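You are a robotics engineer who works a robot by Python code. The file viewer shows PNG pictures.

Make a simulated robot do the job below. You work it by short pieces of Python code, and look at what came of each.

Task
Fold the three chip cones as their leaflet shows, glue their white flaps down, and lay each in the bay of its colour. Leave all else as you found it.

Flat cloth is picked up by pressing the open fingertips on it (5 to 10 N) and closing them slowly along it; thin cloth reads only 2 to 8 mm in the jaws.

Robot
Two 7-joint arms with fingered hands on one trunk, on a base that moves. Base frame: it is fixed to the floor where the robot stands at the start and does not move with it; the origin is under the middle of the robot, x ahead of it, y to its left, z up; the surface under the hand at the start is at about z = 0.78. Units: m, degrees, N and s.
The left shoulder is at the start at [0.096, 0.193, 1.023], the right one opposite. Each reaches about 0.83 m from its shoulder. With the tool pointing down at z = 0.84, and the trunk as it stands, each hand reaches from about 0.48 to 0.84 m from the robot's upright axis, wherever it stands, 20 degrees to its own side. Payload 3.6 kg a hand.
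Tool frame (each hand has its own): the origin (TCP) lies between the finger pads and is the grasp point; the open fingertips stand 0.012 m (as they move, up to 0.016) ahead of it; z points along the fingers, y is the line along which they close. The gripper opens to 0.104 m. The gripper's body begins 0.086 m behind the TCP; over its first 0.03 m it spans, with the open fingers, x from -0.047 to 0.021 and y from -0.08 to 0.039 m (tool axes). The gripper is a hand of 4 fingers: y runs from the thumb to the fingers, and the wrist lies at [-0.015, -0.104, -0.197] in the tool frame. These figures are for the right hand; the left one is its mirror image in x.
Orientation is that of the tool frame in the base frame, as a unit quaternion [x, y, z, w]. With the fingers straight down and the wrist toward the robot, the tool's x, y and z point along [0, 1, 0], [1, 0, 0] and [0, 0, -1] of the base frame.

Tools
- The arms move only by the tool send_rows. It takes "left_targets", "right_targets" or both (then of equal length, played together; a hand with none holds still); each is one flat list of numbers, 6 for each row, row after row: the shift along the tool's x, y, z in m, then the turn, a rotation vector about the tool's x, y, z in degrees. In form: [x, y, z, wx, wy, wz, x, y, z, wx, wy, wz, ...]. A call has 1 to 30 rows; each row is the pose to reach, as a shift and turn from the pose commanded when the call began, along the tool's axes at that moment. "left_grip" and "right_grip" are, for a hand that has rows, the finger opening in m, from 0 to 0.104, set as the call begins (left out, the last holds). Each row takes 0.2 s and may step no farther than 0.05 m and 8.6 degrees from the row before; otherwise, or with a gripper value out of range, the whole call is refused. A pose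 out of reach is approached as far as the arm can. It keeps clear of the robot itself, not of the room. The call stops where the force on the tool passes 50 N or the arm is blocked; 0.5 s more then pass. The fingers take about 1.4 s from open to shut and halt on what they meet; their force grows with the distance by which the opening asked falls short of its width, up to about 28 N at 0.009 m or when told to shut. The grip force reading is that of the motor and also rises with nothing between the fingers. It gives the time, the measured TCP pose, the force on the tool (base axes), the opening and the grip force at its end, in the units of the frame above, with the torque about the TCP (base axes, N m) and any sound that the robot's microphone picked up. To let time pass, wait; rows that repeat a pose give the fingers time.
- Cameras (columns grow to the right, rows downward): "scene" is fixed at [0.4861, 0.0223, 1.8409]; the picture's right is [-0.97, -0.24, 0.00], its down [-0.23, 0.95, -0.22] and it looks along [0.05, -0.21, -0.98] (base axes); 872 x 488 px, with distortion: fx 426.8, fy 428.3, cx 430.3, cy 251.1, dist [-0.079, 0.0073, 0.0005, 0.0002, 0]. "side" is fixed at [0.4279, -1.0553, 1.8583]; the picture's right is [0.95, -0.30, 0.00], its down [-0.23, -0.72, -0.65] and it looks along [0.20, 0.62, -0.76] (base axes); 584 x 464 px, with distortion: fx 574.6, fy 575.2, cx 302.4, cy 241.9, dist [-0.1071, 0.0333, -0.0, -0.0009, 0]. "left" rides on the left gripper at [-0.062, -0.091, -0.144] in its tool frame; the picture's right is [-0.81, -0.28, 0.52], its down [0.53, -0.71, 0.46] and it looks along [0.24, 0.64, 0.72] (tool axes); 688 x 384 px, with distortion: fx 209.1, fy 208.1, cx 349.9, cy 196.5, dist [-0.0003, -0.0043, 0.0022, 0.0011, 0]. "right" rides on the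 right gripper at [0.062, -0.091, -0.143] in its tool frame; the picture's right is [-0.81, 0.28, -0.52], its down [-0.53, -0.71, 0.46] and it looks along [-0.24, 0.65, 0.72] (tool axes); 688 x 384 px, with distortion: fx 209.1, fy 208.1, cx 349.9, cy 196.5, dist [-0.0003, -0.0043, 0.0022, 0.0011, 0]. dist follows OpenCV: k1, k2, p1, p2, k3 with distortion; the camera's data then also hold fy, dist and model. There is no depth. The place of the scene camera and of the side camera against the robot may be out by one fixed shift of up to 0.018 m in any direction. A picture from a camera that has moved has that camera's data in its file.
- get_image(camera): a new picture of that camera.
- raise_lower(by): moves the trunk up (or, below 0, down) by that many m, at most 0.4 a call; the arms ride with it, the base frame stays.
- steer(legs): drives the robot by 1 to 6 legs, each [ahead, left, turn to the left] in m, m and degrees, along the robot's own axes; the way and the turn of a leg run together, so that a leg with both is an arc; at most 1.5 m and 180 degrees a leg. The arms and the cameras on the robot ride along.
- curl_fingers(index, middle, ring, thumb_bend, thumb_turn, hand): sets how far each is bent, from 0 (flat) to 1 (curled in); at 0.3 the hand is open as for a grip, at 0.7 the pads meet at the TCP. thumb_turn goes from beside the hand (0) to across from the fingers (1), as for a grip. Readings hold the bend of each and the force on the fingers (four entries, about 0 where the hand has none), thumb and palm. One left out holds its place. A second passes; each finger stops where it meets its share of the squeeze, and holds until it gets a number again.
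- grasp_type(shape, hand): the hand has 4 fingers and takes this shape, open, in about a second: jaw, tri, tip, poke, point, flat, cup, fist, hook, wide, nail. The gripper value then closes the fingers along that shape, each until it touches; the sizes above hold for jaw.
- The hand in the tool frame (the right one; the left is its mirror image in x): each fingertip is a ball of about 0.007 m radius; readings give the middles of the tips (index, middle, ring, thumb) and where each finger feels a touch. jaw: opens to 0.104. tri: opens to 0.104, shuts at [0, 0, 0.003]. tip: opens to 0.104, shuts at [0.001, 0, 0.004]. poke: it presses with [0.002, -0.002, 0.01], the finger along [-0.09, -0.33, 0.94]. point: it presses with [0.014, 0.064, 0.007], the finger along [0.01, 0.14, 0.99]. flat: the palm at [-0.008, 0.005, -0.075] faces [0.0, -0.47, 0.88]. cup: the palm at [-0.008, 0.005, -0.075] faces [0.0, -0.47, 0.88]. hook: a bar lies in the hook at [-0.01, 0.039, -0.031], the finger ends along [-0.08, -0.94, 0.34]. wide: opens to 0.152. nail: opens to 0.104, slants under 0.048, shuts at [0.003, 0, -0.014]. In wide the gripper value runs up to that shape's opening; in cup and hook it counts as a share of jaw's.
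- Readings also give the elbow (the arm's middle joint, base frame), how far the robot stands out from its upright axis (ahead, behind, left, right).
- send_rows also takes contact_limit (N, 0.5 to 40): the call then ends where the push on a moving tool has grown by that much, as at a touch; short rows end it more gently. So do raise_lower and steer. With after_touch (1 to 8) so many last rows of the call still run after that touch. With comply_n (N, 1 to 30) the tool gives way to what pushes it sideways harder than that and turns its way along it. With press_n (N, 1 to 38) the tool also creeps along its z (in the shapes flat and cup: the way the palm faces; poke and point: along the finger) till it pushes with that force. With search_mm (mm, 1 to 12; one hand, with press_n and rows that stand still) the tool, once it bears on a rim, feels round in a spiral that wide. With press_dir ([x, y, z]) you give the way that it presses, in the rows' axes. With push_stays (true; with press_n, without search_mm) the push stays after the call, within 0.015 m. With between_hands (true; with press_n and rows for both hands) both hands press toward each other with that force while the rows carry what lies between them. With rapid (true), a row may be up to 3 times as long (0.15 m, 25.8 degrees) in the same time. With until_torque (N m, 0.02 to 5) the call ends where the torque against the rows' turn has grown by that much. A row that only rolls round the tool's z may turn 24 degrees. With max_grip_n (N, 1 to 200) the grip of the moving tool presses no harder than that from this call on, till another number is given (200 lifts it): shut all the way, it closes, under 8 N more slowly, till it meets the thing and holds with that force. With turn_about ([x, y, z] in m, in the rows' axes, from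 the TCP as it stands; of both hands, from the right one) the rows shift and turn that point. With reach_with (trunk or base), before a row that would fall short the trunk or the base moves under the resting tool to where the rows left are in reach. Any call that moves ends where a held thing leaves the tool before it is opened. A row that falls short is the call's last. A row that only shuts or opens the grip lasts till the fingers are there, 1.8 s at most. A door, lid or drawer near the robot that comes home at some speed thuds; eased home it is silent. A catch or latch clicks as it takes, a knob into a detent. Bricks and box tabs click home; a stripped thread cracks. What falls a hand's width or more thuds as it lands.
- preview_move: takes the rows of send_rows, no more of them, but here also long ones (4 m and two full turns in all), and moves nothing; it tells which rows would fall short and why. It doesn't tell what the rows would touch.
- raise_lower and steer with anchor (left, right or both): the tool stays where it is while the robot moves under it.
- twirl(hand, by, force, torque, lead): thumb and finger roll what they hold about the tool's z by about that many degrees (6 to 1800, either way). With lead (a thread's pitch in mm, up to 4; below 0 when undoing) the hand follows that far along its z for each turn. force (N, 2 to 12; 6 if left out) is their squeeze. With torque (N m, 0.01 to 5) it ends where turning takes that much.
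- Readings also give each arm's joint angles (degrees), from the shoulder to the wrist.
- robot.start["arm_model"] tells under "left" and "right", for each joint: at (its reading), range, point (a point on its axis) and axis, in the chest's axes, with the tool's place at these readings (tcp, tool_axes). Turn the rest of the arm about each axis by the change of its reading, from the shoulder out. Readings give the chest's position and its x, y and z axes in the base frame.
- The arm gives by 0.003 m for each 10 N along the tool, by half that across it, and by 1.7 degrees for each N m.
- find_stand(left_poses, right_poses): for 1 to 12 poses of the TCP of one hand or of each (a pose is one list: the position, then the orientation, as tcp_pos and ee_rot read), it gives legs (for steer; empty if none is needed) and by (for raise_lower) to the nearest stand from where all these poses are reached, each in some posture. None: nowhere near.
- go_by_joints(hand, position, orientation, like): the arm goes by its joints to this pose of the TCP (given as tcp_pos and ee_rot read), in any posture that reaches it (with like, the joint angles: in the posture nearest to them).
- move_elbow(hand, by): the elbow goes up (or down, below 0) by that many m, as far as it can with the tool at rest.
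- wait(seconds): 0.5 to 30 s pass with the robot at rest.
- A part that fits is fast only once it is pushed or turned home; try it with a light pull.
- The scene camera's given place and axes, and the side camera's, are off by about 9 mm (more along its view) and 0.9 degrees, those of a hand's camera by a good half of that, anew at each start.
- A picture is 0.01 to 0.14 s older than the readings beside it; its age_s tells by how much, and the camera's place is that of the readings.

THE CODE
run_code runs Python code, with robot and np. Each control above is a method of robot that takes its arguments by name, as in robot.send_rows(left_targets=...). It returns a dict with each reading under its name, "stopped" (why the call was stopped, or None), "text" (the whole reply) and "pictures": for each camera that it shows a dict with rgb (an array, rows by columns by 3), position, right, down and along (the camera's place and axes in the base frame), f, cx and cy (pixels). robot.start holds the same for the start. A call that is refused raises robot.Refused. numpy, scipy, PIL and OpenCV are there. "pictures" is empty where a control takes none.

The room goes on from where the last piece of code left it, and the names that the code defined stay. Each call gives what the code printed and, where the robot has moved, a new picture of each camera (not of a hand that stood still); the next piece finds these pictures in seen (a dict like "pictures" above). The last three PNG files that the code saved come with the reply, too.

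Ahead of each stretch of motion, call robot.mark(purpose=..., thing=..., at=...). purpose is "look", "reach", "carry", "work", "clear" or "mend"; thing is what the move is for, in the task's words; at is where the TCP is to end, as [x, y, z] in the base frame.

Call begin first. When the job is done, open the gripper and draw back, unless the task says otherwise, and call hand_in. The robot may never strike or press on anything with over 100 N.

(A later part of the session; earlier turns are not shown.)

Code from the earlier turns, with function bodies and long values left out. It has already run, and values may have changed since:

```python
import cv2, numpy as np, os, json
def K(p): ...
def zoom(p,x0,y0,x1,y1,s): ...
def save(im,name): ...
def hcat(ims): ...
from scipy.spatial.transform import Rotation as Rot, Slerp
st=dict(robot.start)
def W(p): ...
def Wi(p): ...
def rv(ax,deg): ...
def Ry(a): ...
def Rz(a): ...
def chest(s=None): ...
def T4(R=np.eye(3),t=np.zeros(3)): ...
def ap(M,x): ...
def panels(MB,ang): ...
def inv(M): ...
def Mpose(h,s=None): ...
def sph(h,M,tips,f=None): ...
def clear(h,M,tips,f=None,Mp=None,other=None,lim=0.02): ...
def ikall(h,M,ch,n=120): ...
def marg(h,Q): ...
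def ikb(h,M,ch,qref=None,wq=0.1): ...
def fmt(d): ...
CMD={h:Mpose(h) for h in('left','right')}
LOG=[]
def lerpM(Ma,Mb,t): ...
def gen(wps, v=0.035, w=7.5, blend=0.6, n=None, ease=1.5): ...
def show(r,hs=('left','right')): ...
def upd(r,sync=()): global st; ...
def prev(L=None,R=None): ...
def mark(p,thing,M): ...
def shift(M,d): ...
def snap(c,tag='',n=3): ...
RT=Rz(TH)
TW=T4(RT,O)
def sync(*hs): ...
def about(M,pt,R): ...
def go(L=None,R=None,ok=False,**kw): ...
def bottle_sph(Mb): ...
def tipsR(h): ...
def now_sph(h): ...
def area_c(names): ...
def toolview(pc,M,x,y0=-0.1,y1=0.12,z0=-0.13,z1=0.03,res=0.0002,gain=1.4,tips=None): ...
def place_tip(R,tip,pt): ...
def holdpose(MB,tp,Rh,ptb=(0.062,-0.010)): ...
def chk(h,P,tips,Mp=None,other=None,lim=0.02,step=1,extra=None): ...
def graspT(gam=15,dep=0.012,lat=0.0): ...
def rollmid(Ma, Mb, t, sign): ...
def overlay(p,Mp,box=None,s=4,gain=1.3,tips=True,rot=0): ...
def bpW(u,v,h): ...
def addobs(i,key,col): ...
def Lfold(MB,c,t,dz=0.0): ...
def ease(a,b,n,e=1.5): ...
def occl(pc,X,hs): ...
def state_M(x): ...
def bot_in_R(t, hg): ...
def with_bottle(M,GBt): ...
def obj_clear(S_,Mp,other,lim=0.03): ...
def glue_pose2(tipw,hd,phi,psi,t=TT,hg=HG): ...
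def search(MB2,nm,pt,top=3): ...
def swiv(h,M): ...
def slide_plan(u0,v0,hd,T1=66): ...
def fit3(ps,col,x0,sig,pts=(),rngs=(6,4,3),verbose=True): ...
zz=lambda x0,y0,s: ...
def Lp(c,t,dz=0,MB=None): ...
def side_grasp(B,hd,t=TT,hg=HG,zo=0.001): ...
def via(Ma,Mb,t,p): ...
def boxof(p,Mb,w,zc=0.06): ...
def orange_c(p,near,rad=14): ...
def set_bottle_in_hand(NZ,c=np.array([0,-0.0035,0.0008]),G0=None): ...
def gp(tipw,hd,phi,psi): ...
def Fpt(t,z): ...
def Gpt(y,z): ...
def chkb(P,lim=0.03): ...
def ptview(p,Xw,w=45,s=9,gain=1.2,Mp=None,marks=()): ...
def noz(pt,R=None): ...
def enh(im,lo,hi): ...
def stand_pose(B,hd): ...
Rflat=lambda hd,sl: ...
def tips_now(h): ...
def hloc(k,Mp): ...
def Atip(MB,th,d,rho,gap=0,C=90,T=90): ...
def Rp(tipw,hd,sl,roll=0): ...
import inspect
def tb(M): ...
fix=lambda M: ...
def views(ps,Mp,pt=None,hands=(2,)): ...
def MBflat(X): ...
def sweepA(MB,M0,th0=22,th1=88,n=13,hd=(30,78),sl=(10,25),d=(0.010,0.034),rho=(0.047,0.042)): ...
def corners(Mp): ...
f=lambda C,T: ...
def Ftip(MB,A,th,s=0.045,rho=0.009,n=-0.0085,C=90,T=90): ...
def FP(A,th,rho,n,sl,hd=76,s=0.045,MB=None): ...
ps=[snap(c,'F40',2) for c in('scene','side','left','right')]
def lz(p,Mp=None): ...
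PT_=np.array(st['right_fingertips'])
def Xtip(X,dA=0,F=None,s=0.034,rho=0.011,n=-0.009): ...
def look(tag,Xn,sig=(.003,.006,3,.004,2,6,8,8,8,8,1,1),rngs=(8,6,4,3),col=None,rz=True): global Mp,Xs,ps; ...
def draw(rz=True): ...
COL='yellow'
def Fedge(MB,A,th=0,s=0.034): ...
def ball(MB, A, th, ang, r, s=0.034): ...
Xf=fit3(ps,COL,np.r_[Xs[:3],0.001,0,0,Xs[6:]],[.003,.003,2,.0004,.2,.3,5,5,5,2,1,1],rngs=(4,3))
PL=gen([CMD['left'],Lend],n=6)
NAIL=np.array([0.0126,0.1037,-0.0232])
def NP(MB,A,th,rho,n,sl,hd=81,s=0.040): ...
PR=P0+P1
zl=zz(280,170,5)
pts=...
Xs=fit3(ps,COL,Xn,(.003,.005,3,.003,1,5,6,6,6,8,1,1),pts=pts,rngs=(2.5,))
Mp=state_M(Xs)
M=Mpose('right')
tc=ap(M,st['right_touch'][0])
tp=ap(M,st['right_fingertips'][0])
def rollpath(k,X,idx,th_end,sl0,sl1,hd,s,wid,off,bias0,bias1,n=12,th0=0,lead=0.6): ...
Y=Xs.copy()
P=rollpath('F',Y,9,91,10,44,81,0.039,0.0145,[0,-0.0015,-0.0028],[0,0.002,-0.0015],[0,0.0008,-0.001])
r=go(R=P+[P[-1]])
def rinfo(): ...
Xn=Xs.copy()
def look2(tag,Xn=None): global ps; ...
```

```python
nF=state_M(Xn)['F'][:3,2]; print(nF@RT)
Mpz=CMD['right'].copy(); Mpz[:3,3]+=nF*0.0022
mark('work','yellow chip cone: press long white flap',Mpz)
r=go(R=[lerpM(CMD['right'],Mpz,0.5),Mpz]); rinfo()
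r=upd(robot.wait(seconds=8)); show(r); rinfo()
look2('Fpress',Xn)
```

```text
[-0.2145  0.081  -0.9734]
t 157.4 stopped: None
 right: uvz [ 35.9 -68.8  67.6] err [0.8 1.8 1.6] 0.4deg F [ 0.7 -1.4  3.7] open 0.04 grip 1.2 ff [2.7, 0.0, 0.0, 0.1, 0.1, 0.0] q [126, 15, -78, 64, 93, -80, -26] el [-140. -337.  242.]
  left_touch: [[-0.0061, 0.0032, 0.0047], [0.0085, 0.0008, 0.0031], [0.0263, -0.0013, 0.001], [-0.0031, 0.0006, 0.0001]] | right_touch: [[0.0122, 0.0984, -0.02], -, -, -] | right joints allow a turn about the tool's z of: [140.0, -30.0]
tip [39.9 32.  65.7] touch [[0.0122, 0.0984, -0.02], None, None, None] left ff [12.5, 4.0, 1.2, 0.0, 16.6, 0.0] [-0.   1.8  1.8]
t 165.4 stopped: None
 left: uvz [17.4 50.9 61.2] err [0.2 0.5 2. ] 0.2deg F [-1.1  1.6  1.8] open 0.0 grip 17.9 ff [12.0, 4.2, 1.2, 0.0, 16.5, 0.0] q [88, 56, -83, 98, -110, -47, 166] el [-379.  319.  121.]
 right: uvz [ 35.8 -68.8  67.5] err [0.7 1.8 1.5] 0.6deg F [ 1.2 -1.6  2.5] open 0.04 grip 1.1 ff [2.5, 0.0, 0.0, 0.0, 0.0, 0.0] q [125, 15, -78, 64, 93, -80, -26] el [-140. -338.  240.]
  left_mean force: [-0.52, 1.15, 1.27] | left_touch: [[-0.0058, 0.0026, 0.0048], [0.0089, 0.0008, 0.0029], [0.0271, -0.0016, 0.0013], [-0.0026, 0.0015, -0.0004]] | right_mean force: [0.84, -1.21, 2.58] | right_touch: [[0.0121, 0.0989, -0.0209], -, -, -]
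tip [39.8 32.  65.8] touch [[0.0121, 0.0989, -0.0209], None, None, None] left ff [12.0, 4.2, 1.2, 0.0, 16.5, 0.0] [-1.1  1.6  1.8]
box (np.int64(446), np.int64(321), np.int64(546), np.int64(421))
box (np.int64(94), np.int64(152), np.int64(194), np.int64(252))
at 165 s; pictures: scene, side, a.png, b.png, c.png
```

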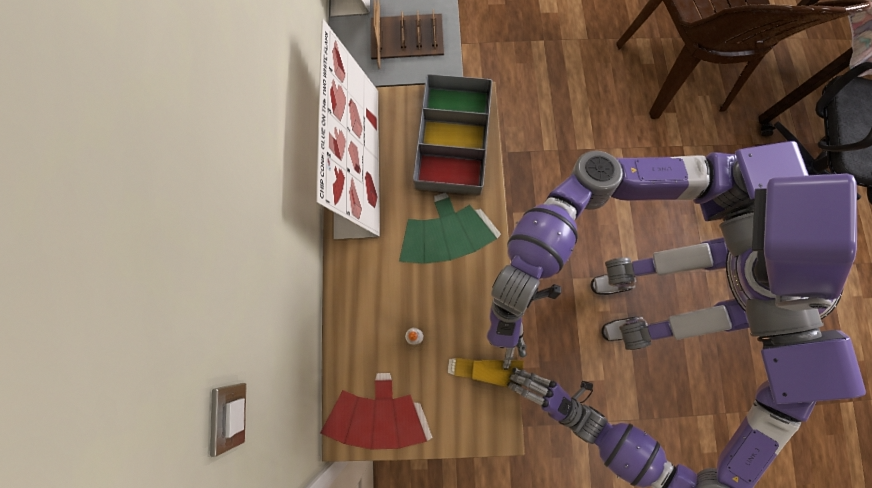

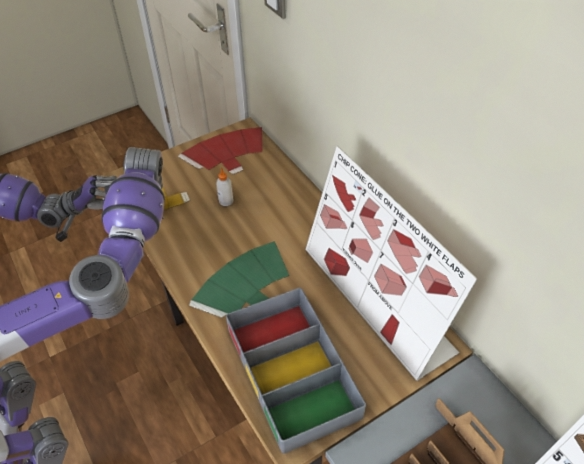

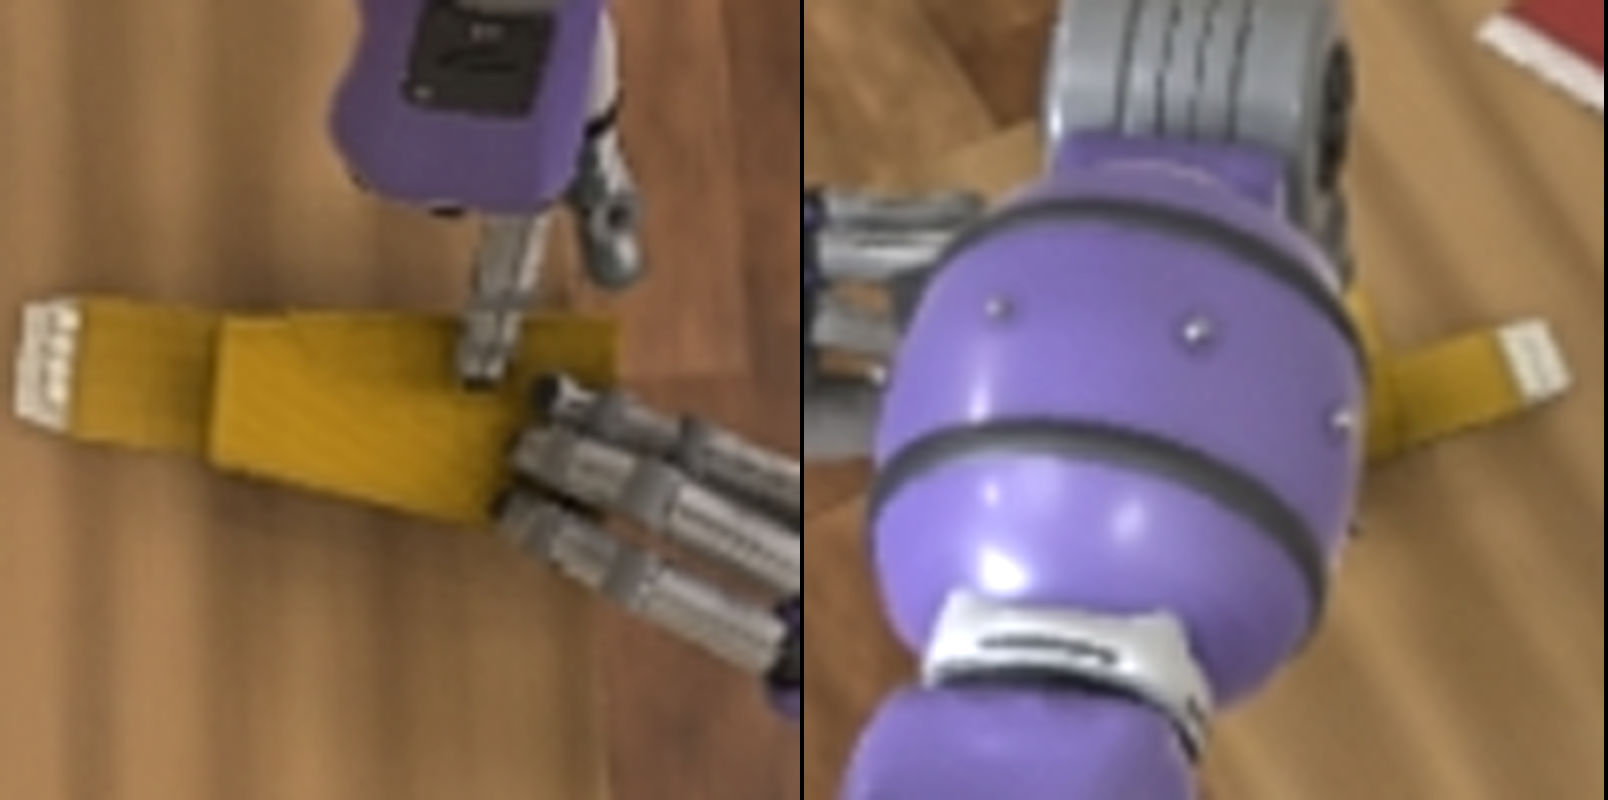

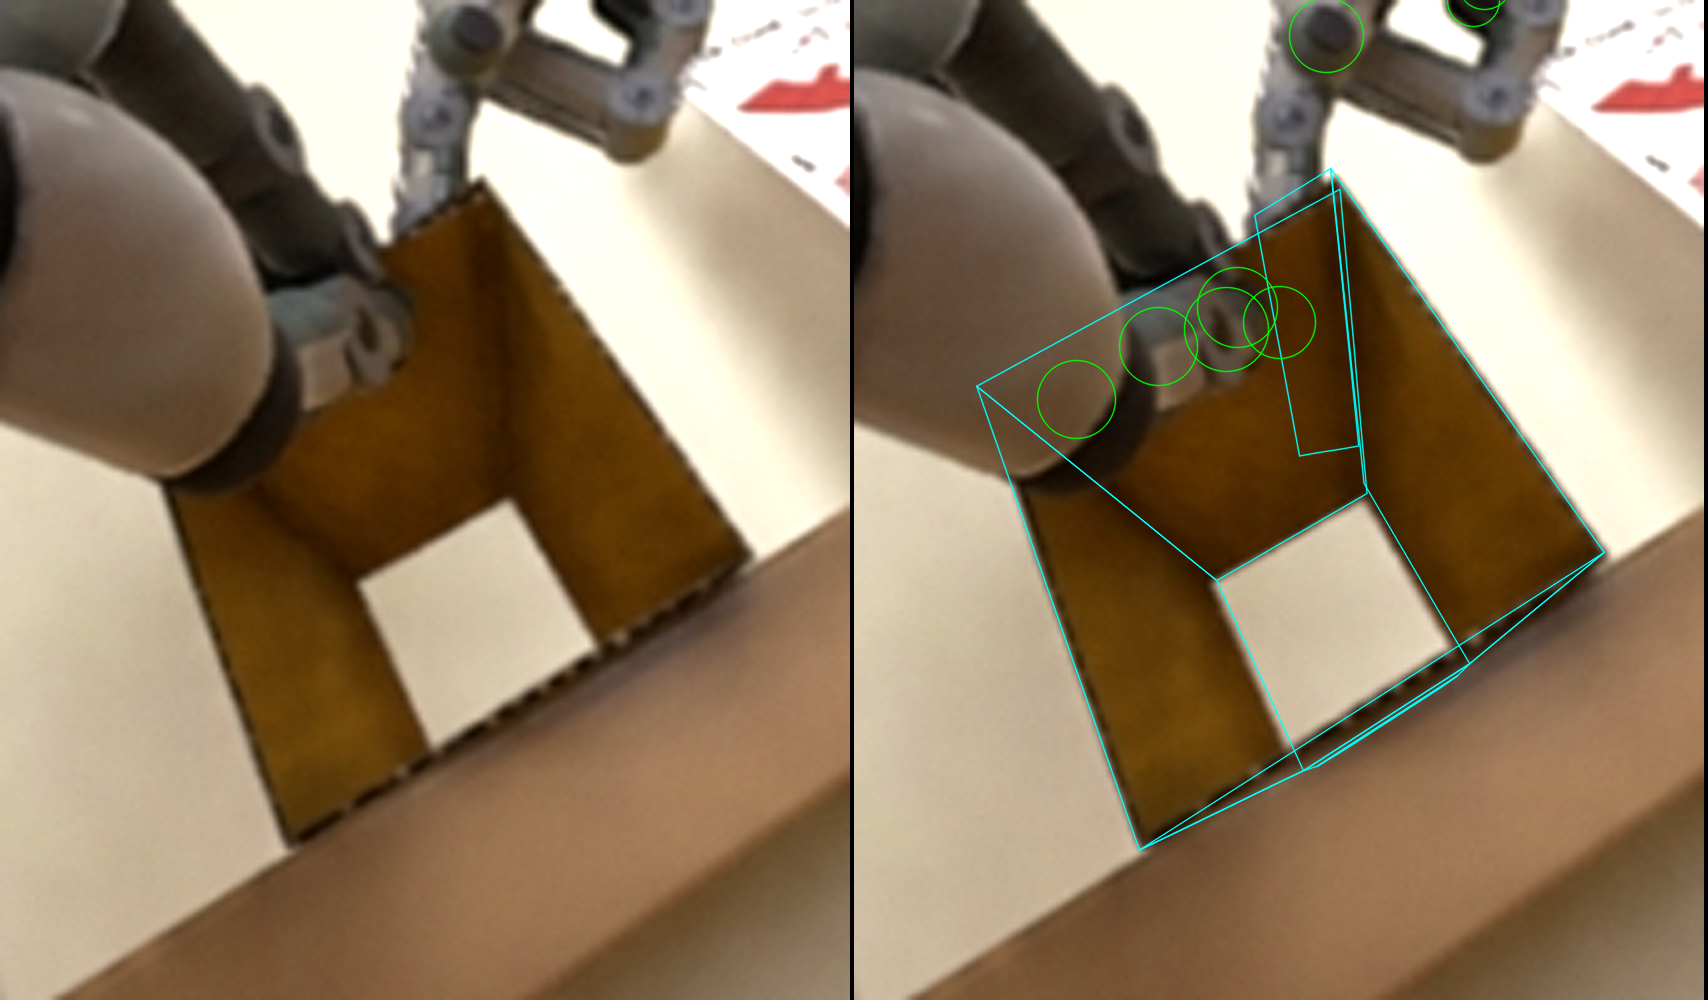

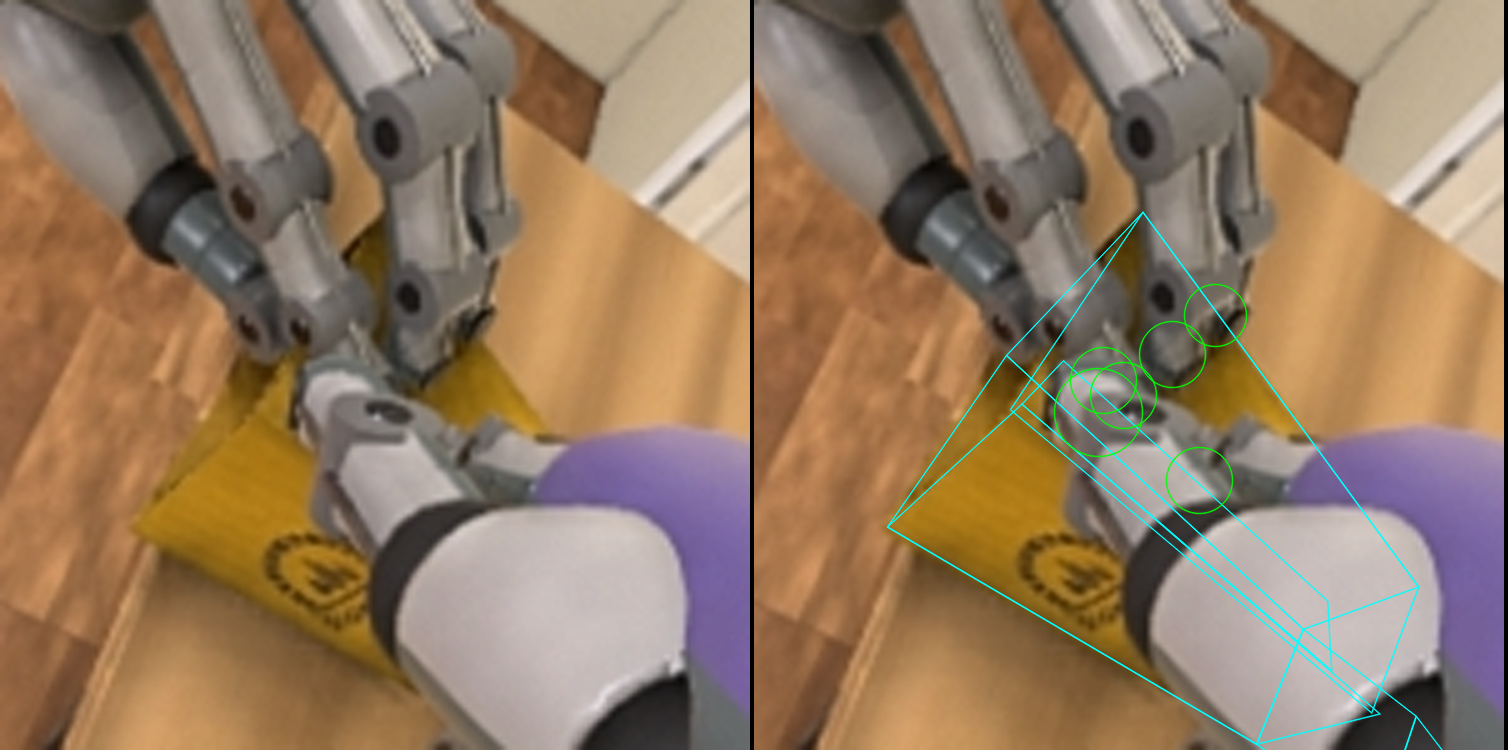

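```python
sync('right')
Mu=CMD['right'].copy(); Mu[:3,3]+=-nF*0.0055+RT@[0,-0.002,0]
mark('clear','yellow chip cone: long white flap',Mu)
r=go(R=[lerpM(CMD['right'],Mu,0.4),lerpM(CMD['right'],Mu,0.8),Mu]); rinfo()
look2('Ftest',Xn)
```

```text
t 166.4 stopped: None
 right: uvz [ 36.5 -71.1  71.8] err [-0.5  0.1 -1.1] 0.5deg F [ 0.2 -0.6 -0.1] open 0.0393 grip 0.1 ff [0.1, 0.1, 0.0, 0.1, 0.0, 0.0] q [126, 15, -78, 63, 93, -81, -26] el [-140. -337.  246.]
  left_touch: [[-0.0061, 0.0045, 0.0046], [0.0089, 0.001, 0.0043], [0.0273, -0.0019, 0.0011], [-0.0039, 0.002, 0.0002]] | right joints allow a turn about the tool's z of: [140.0, -30.0]
tip [39.6 29.1 69.5] touch None left ff [11.5, 4.7, 1.3, 0.0, 16.3, 0.2] [-1.3  0.1  1.6]
box (np.int64(446), np.int64(321), np.int64(546), np.int64(421))
box (np.int64(94), np.int64(152), np.int64(194), np.int64(252))
at 166 s; pictures: scene, right, side, a.png, b.png, c.png
```

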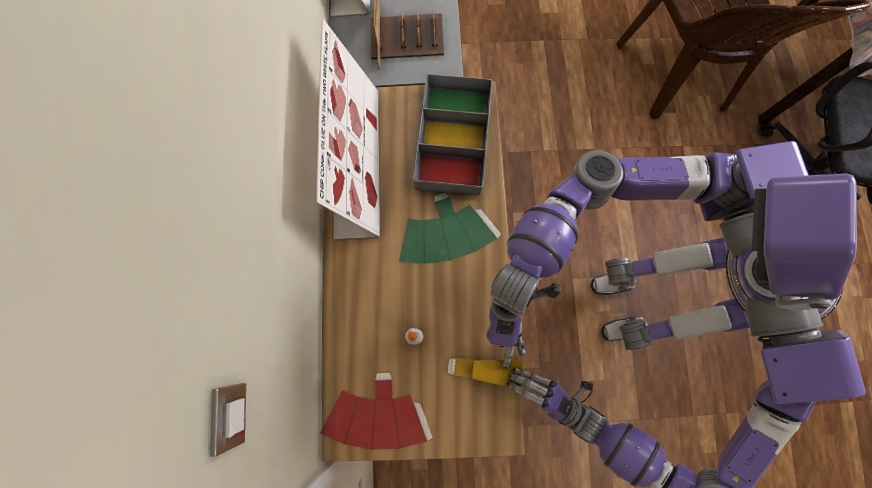

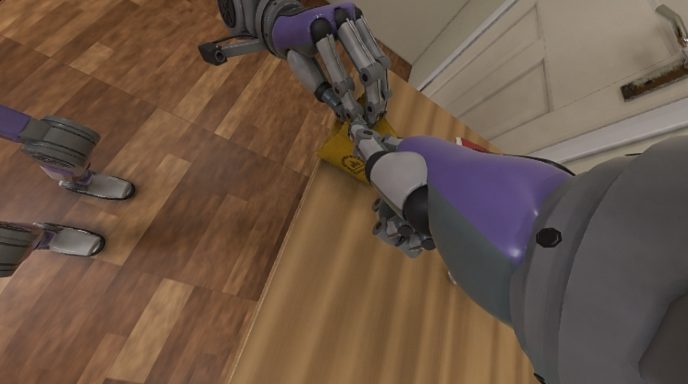

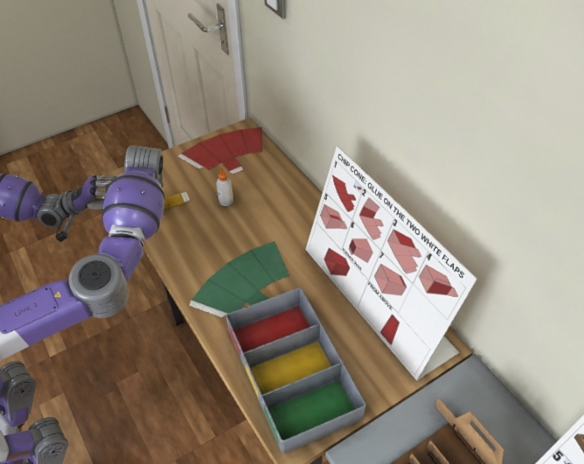

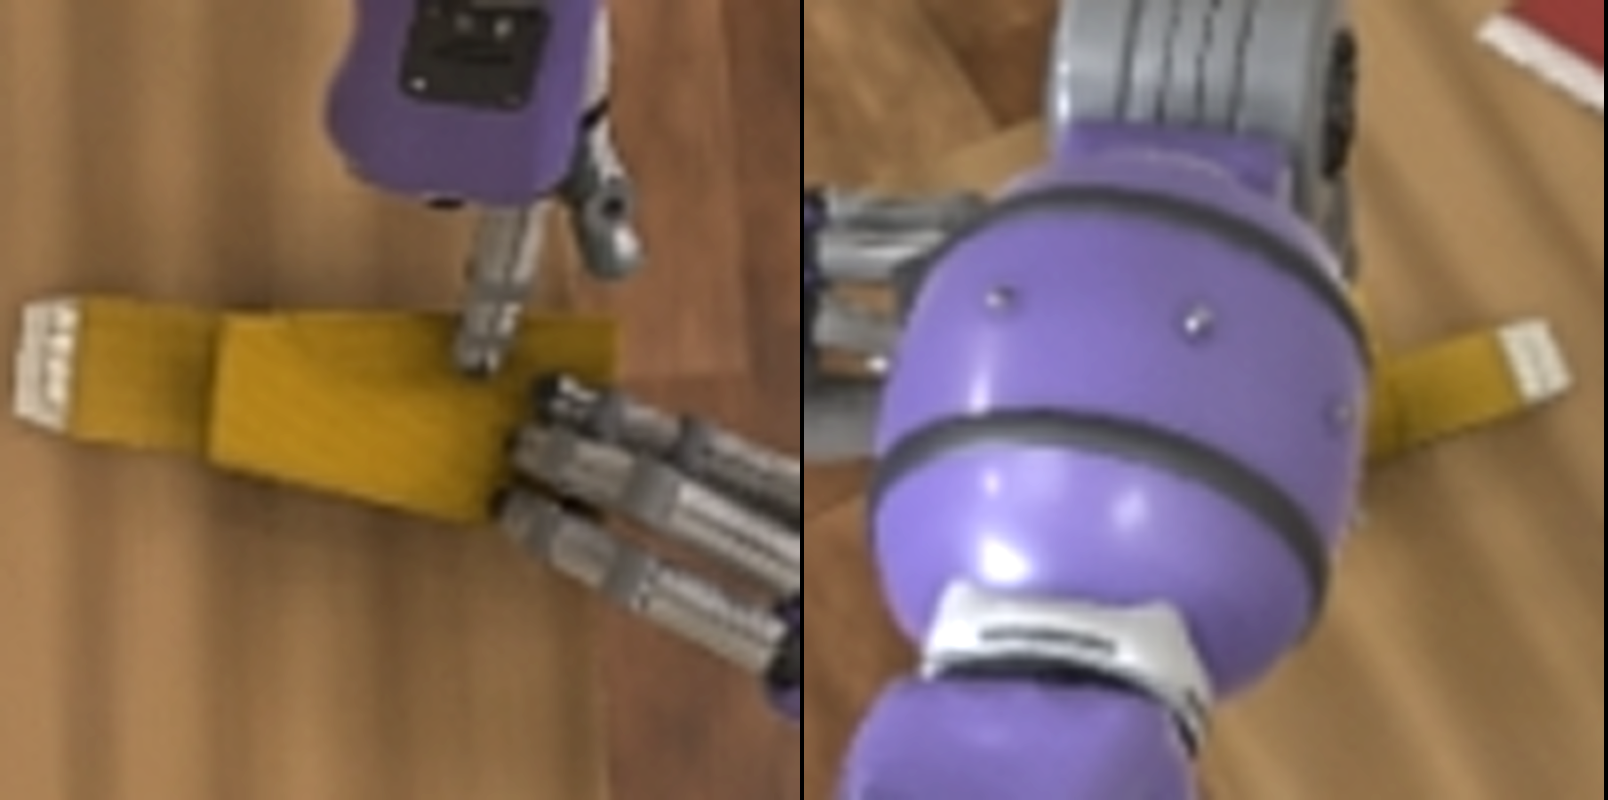

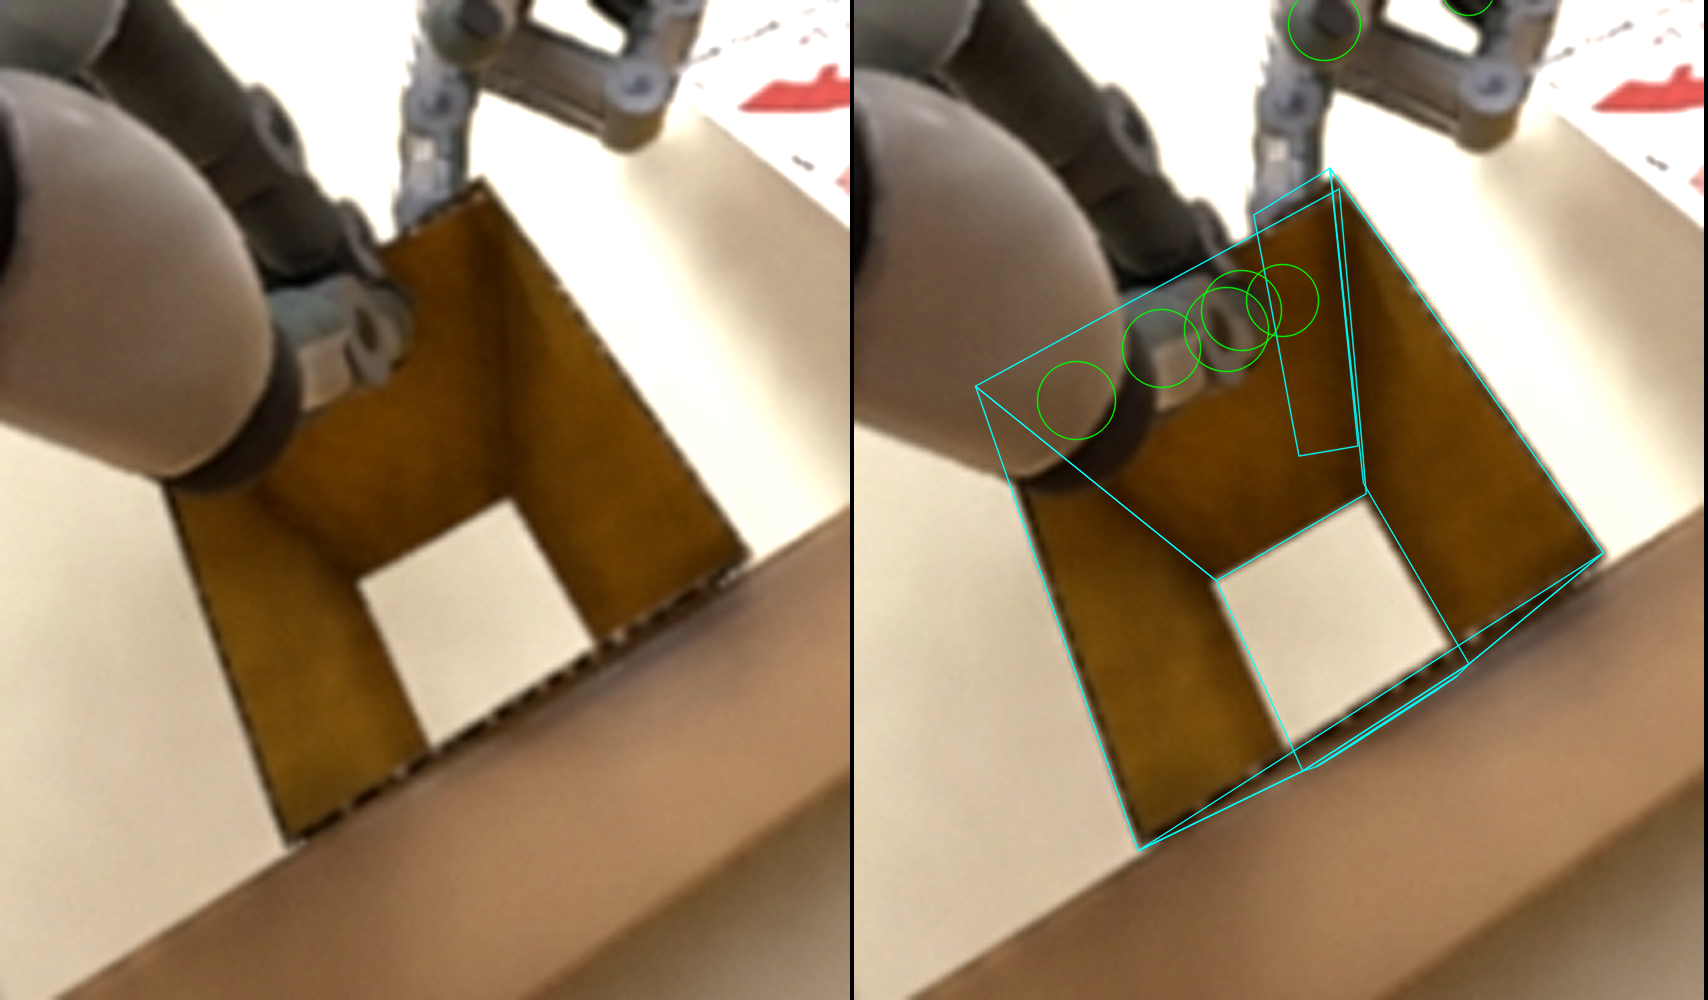

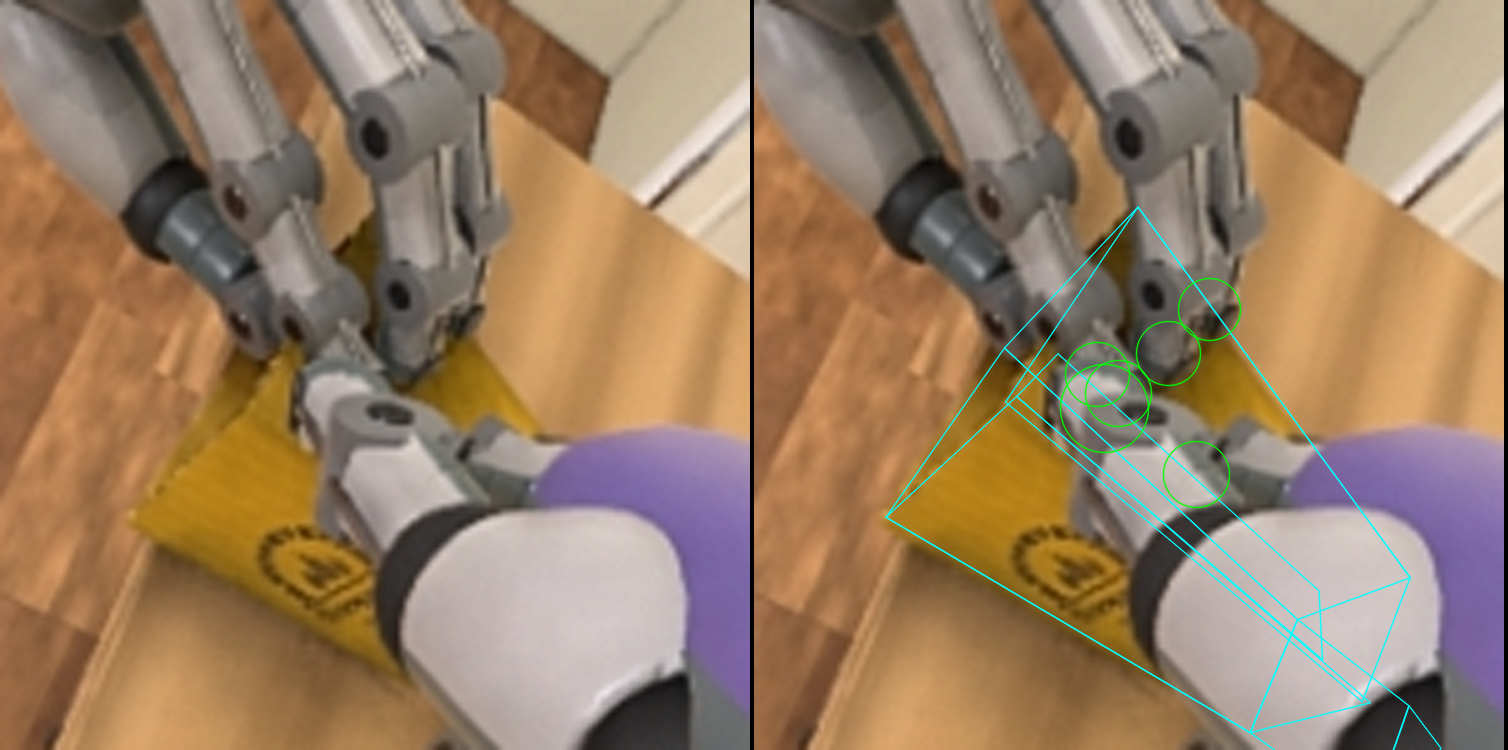

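```python
Xs=Xn.copy(); Xs[8]=88.5; Xs[9]=91; Xs[3]=0.001; Xs[4]=0; Xs[5]=0
MBq=MBflat(Xs); sync()
L0=CMD['left'].copy(); L0=shift(L0,[0,0,-0.0015])
def pitchM(M,a,piv=(0.0,0,0)): return about(M,W(list(piv)),RT@Ry(-a)@RT.T)
def Rroll(hd,sl,roll): return Rflat(hd,sl)@rv([0,0.88,0.47],roll)
def Ball(p,hd,sl,roll=0): return place_tip(Rroll(hd,sl,roll),PT_[0],p)
print('thumb z for roll +20/-20',[(Wi(ap(Ball(W([0.15,0,0.05]),85,35,q),PT_[3]))*1e3).round() for q in(20,-20)])
cB=lambda x,y,z: ap(MBq,[x,y,z-0.001])
wp=[CMD['right'],Ball(cB(0.065,-0.045,0.085),82,42),Ball(cB(0.135,-0.052,0.050),84,38),Ball(cB(0.156,-0.040,0.014),84,35),Ball(cB(0.156,-0.030,0.0105),84,35)]
PR=gen(wp,v=0.02,w=4); n=len(PR); print(n)
aa=ease(0,13,n); PL=[pitchM(lerpM(CMD['left'],L0,a/13),a) for a in aa]
Mps=[panels(pitchM(MBq,a),dict(zip('CTAFEG',Xs[6:]))) for a in aa]
chk('right',PR,PT_,Mp=Mps,other=[sph('left',M,tipsR('left')) for M in PL]); chk('left',PL,tipsR('left')); prev(L=PL,R=PR)
print(tb(PL[-1]))
print(fmt(clear('right',Ball(cB(0.156,-0.013,0.0105),84,35),PT_,Mp=Mps[-1])))
```

```text
thumb z for roll +20/-20 [array([122., -28.,  87.]), array([119., -39.,  71.])]
11
right 11 rows no ik at 7 None
    T:8(idx7@0) A:5(idx7@0) F:4(idx7@0) other:16(idx7/idx7@0) table:4(idx7@10) E:13(idx6@10) G:13(idx6@10)
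left 11 rows margin 7 maxstep 11 (array([  92.,   56.,  -89.,   98., -107.,  -50.,  165.]), array([ 116.,   46., -130.,   91.,  -96.,  -83.,  159.]))
    
preview: right hand would fall short: row 8, 9, 10, 11 (row 8: the arm is stretched; short by 0.009 m and 1.0 degrees; the last pose is in reach with the trunk moved by -0.1 m; with reach_with the robot looks for a place from which the rows are in reach)
left fingertips at the last pose, as now bent (base frame): [[0.303, 0.043, 0.845], [0.305, 0.059, 0.849], [0.306, 0.076, 0.85], [0.299, 0.047, 0.84]]
right fingertips at the last pose, as now bent (base frame): [[0.45, 0.041, 0.79], [0.488, -0.053, 0.836], [0.503, -0.053, 0.841], [0.428, 0.001, 0.819]]
[ 3.7 50.8 62. ]
table:4(idx7) E:-1(idx5) G:-1(idx5)
at 166 s; pictures: scene, side
```

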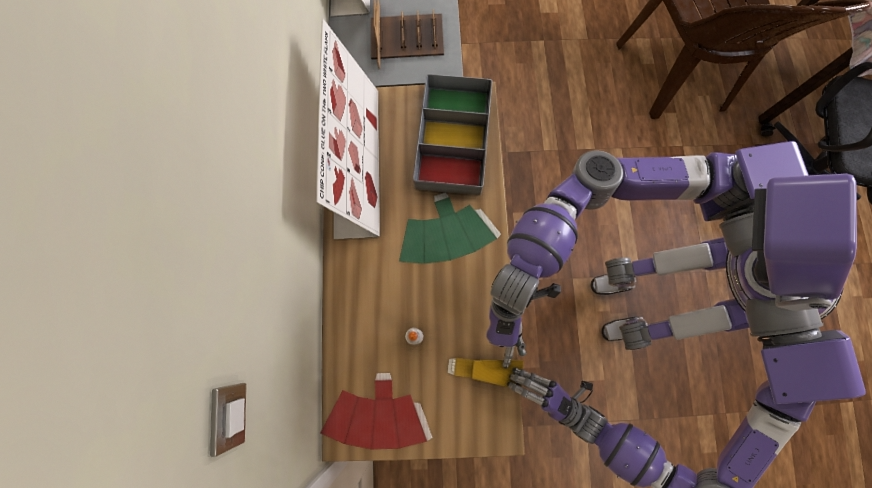

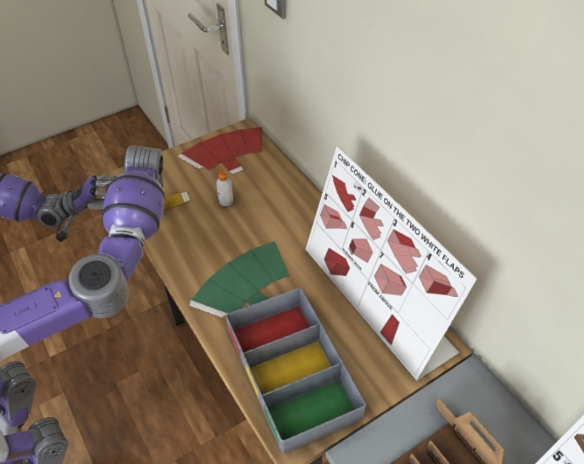

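```python
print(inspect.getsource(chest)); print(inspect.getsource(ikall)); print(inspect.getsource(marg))
def chs(du,dv,dh=0,dz=0):
    ch=chest(); x,y,a=st['robot x, y, heading']; p=np.array([x,y,0]); return T4(np.eye(3),RT@[du,dv,dz])@T4(Rz(dh),p-Rz(dh)@p)@ch
keysR={'under':lambda hd:Ball(cB(0.156,-0.013,0.0105),hd,35),'E45':lambda hd:Ball(cB(0.166,-0.005,0.044),hd,25,15),'E84':lambda hd:Ball(cB(0.129,-0.005,0.062),hd,25,10),'G84':lambda hd:Ball(cB(0.107,-0.005,0.053),hd,35,-15)}
for du,dv in[(0,0),(0.03,0),(0.06,0),(0.09,0),(0.06,-0.04),(0.06,0.04),(0.12,0)]:
    ch=chs(du,dv); s=f'{du,dv} L {ikb("left",L0,ch)[1]:.0f} {ikb("left",PL[-1],ch)[1]:.0f} | '
    for k,f in keysR.items(): s+=k+':'+','.join(f'{ikb("right",f(hd),ch)[1]:.0f}' for hd in(60,70,80,90,100))+'  '
    print(s)
```

```text
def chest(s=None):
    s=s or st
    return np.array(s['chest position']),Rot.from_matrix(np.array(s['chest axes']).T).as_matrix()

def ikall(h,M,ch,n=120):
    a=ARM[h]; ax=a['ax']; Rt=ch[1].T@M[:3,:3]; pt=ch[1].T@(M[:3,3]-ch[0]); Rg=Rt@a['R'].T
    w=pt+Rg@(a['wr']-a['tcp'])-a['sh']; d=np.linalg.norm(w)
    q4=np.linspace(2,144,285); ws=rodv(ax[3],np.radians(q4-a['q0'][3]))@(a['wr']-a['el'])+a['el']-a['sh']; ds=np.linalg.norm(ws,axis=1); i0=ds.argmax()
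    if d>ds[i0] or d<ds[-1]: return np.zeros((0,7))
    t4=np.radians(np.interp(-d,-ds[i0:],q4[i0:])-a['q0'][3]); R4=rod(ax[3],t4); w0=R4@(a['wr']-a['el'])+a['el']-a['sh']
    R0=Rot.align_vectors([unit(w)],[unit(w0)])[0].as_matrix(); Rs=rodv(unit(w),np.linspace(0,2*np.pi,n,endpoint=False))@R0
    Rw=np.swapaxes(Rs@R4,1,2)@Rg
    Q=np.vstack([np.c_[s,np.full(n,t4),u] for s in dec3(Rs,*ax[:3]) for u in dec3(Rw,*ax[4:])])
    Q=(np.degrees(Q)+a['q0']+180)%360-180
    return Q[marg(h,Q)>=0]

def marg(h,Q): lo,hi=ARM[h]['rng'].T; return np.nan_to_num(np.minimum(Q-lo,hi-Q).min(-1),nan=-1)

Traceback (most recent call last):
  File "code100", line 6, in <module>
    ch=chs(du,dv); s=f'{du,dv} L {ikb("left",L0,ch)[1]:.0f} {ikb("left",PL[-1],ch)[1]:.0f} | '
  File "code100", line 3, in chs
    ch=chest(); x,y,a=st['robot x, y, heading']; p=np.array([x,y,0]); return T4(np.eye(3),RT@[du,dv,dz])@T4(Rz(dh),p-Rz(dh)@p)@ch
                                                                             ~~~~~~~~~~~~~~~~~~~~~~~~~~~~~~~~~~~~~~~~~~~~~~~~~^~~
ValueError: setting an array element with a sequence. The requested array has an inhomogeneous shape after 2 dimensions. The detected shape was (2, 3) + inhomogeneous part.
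at 166 s; pictures: none, as the robot has not moved
```

```python
def chs(du,dv,dh=0,dz=0):
    c,R=chest(); x,y,a=st['robot x, y, heading']; p=np.array([x,y,0]); return Rz(dh)@(c-p)+p+RT@[du,dv,dz],Rz(dh)@R
for du,dv,dh,dz in[(0,0,0,0),(0.03,0,0,0),(0.06,0,0,0),(0.09,0,0,0),(0.06,-0.04,0,0),(0.06,0.04,0,0),(0.12,0,0,0),(0.03,0,8,0),(0.03,0,-8,0),(0.03,0,0,-0.05),(0.03,0,0,0.05)]:
    ch=chs(du,dv,dh,dz); s=f'{du,dv,dh,dz} L {ikb("left",L0,ch)[1]:.0f} {ikb("left",PL[-1],ch)[1]:.0f} | '
    for k,f in keysR.items(): s+=k+':'+','.join(f'{ikb("right",f(hd),ch)[1]:.0f}' for hd in(60,70,80,90,100))+'  '
    print(s)
print([ (l['trunk travel left (down, up)'],l['chest position'],l['chest axes'][0]) for l in LOG[::12] if 'chest position' in l])
```

```text
(0, 0, 0, 0) L 25 25 | under:33,26,-1,-1,-1  E45:36,25,-1,-1,-1  E84:42,37,28,-1,-1  G84:38,36,32,25,-1  
(0.03, 0, 0, 0) L 26 26 | under:38,34,26,-1,-1  E45:41,36,-1,-1,-1  E84:46,43,36,14,-1  G84:38,39,37,32,24  
(0.06, 0, 0, 0) L 26 26 | under:39,38,34,25,-1  E45:46,42,35,-1,-1  E84:48,46,41,33,-1  G84:37,39,39,37,31  
(0.09, 0, 0, 0) L 26 27 | under:39,38,36,32,25  E45:49,46,39,31,-1  E84:47,47,42,36,27  G84:36,38,39,37,34  
(0.06, -0.04, 0, 0) L 27 25 | under:35,33,27,-1,-1  E45:40,36,28,-1,-1  E84:43,41,36,27,-1  G84:37,37,35,30,25  
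(0.06, 0.04, 0, 0) L 25 25 | under:39,38,35,31,-1  E45:48,43,36,-1,-1  E84:48,45,39,32,16  G84:37,38,38,36,32  
(0.12, 0, 0, 0) L 24 25 | under:38,38,37,33,28  E45:49,47,41,34,27  E84:39,48,44,38,30  G84:34,38,39,38,35  
(0.03, 0, 8, 0) L 27 27 | under:39,38,35,27,-1  E45:48,44,37,-1,-1  E84:48,45,40,32,-1  G84:36,38,38,36,32  
(0.03, 0, -8, 0) L 25 26 | under:25,20,-1,-1,-1  E45:27,21,-1,-1,-1  E84:33,28,22,-1,-1  G84:29,27,25,16,-1  
(0.03, 0, 0, -0.05) L 27 25 | under:38,35,27,-1,-1  E45:43,37,14,-1,-1  E84:47,43,37,14,-1  G84:36,37,37,32,18  
(0.03, 0, 0, 0.05) L 26 26 | under:36,32,24,-1,-1  E45:39,34,-1,-1,-1  E84:44,41,35,-1,-1  G84:40,39,36,31,22  
[([-0.25, 0.286], [0.0795, 0.0001, 1.0351], [0.8016, 0.0, -0.5979]), ([-0.249, 0.287], [-0.1329, -0.2583, 1.0342], [0.7411, 0.3049, -0.5981]), ([-0.25, 0.287], [-0.132, -0.2571, 1.0332], [0.7408, 0.3048, -0.5987]), ([-0.25, 0.287], [-0.132, -0.2571, 1.0328], [0.7406, 0.3047, -0.5989]), ([-0.249, 0.287], [-0.1329, -0.2575, 1.0328], [0.7402, 0.3046, -0.5994]), ([-0.249, 0.287], [-0.133, -0.2572, 1.0331], [0.7402, 0.3046, -0.5994])]
at 166 s; pictures: none, as the robot has not moved
```

```python
wp=[CMD['right'],Ball(cB(0.070,-0.042,0.082),76,42),Ball(cB(0.132,-0.050,0.048),67,37),Ball(cB(0.152,-0.041,0.016),63,34),Ball(cB(0.156,-0.030,0.0105),63,33),Ball(cB(0.160,-0.016,0.0105),63,33)]
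PR=gen(wp,v=0.018,w=4); n=len(PR); print(n)
aa=np.r_[ease(0,13.5,n-3),13.5,13.5,13.5]; PL=[pitchM(lerpM(CMD['left'],L0,a/13.5),a) for a in aa]
Mps=[panels(pitchM(MBq,a),dict(zip('CTAFEG',Xs[6:]))) for a in aa]
chk('right',PR,PT_,Mp=Mps,other=[sph('left',M,tipsR('left')) for M in PL]); chk('left',PL,tipsR('left')); prev(L=PL,R=PR)
print([ (Wi(ap(M,PT_[0]))*1e3).round(1).tolist() for M in PR])
```

```text
11
right 11 rows margin 34 maxstep 5 (array([126.,  16., -79.,  64.,  94., -81., -25.]), array([115.,  13., -71.,  48.,  84., -65., -25.]))
    T:8(idx7@0) A:4(idx7@0) F:4(idx7@0) other:17(idx7/idx7@0) E:2(idx5@10) table:4(idx7@9) G:2(idx5@10) B:19(th8@10)
left 11 rows margin 7 maxstep 11 (array([  92.,   56.,  -89.,   98., -107.,  -50.,  165.]), array([ 116.,   46., -130.,   91.,  -96.,  -83.,  158.]))
    
preview: every row is in reach
left fingertips at the last pose, as now bent (base frame): [[0.302, 0.043, 0.845], [0.305, 0.058, 0.849], [0.306, 0.076, 0.85], [0.298, 0.047, 0.84]]
right fingertips at the last pose, as now bent (base frame): [[0.453, 0.055, 0.79], [0.454, -0.047, 0.832], [0.468, -0.053, 0.837], [0.418, 0.025, 0.818]]
[[43.1, 23.9, 71.8], [55.1, 10.0, 78.2], [69.2, 1.5, 75.8], [84.8, -3.2, 67.0], [100.4, -8.0, 58.1], [114.3, -11.2, 48.3], [125.4, -11.6, 36.8], [134.2, -9.6, 23.9], [142.1, -3.5, 13.5], [149.1, 10.1, 10.5], [151.5, 15.1, 10.5]]
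at 166 s; pictures: scene, side
```

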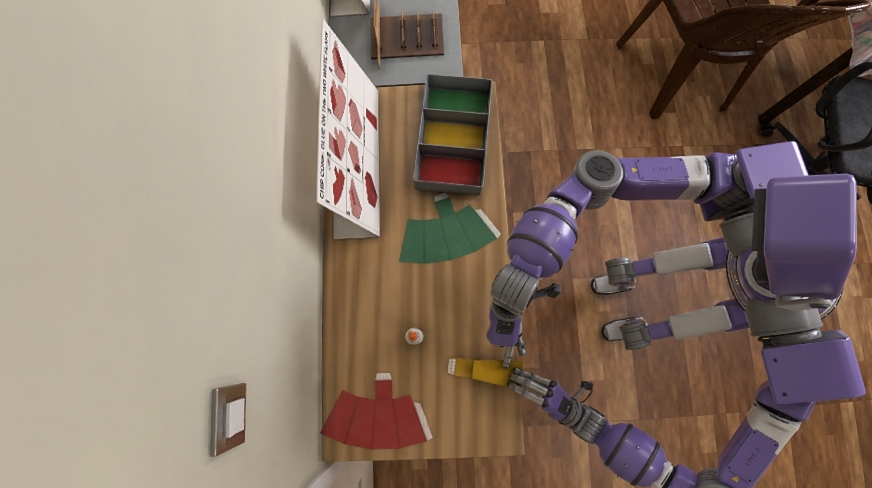

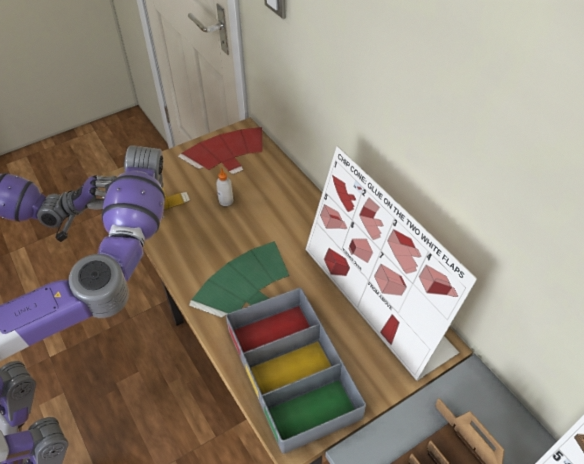

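```python
wp2=wp[:3]+[Ball(cB(0.153,-0.038,0.0115),63,33)]
PR=gen(wp2,v=0.018,w=4); n=len(PR)
aa=np.r_[0,ease(0,13.5,n-2),13.5]; PL=[pitchM(lerpM(CMD['left'],L0,a/13.5),a) for a in aa]
mark('reach','yellow chip cone: bottom panel',PR[-1])
r=go(L=PL,R=PR); rinfo()
def Xof(MB,X):
    Mt=inv(TW)@MB; e=Rot.from_matrix(Mt[:3,:3]).as_euler('ZYX',degrees=True); return np.r_[Mt[0,3],Mt[1,3],e[0],Mt[2,3],e[1],e[2],X[6:]]
Xq=Xs.copy()
Xn=Xof(pitchM(MBq,13.5),Xs)
look('tilt',Xn,sig=(.003,.003,2,.003,3,3,3,3,3,1,4,2),rngs=(6,4,3))
```

```text
t 168.9 stopped: None
 left: uvz [ 3.4 50.6 60.9] err [ 0.3 -0.2 -1.2] 0.6deg F [-0.3 -0.   2.9] open 0.0 grip 17.8 ff [12.9, 3.7, 0.8, 0.0, 16.3, 0.0] q [85, 53, -84, 91, -119, -61, 165] el [-373.  307.  102.]
 right: uvz [ 109.7 -100.    -7. ] err [ 2.1 -1.8 -2.2] 0.2deg F [-0.1 -0.3  0.1] open 0.0392 grip 0.2 ff [0.1, 0.1, 0.0, 0.1, 0.0, 0.0] q [116, 19, -77, 57, 88, -62, -22] el [-148. -366.  194.]
  left_touch: [[-0.0065, 0.0041, 0.0022], [0.009, 0.0004, 0.0036], [0.0266, -0.0033, 0.0008], [-0.0046, 0.002, -0.0001]] | left joints allow a turn about the tool's z of: [190.0, -230.0] | right joints allow a turn about the tool's z of: [120.0, -20.0]
tip [142.9  -8.2   9.4] touch None left ff [12.9, 3.7, 0.8, 0.0, 16.3, 0.0] [-0.3 -0.   2.9]
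fit n 250 u,v,z mm [-7.  54.6  0.9] hd,pitch,roll [ -9.3 -14.8   1.2] {'C': 90.6, 'T': 88.1, 'A': 88.1, 'F': 90.9, 'E': 0.5, 'G': 0.0}
box (np.int64(441), np.int64(311), np.int64(561), np.int64(431))
box (np.int64(79), np.int64(140), np.int64(199), np.int64(260))
B {'M1': [-11.8, 22.0, 0.3], 'M2': [-1.3, 87.4, 1.7], 'N1': [98.7, 15.7, 29.6], 'N2': [105.0, 57.1, 30.4]}
T {'M3': [-12.0, 86.4, 66.4], 'M4': [-22.3, 22.3, 65.1], 'N3': [98.0, 56.5, 72.5], 'N4': [91.7, 16.0, 71.7]}
A {'M0': [-22.6, 20.8, 68.3], 'N0': [91.5, 14.9, 73.4]}
F {'F0': [-18.4, 34.8, 68.6], 'F1': [65.3, 30.8, 72.3]}
G {'G1': [157.8, 11.5, 45.9], 'G2': [162.6, 42.0, 46.5]}
at 169 s; pictures: scene, right, left, side, a.png, b.png, c.png
```

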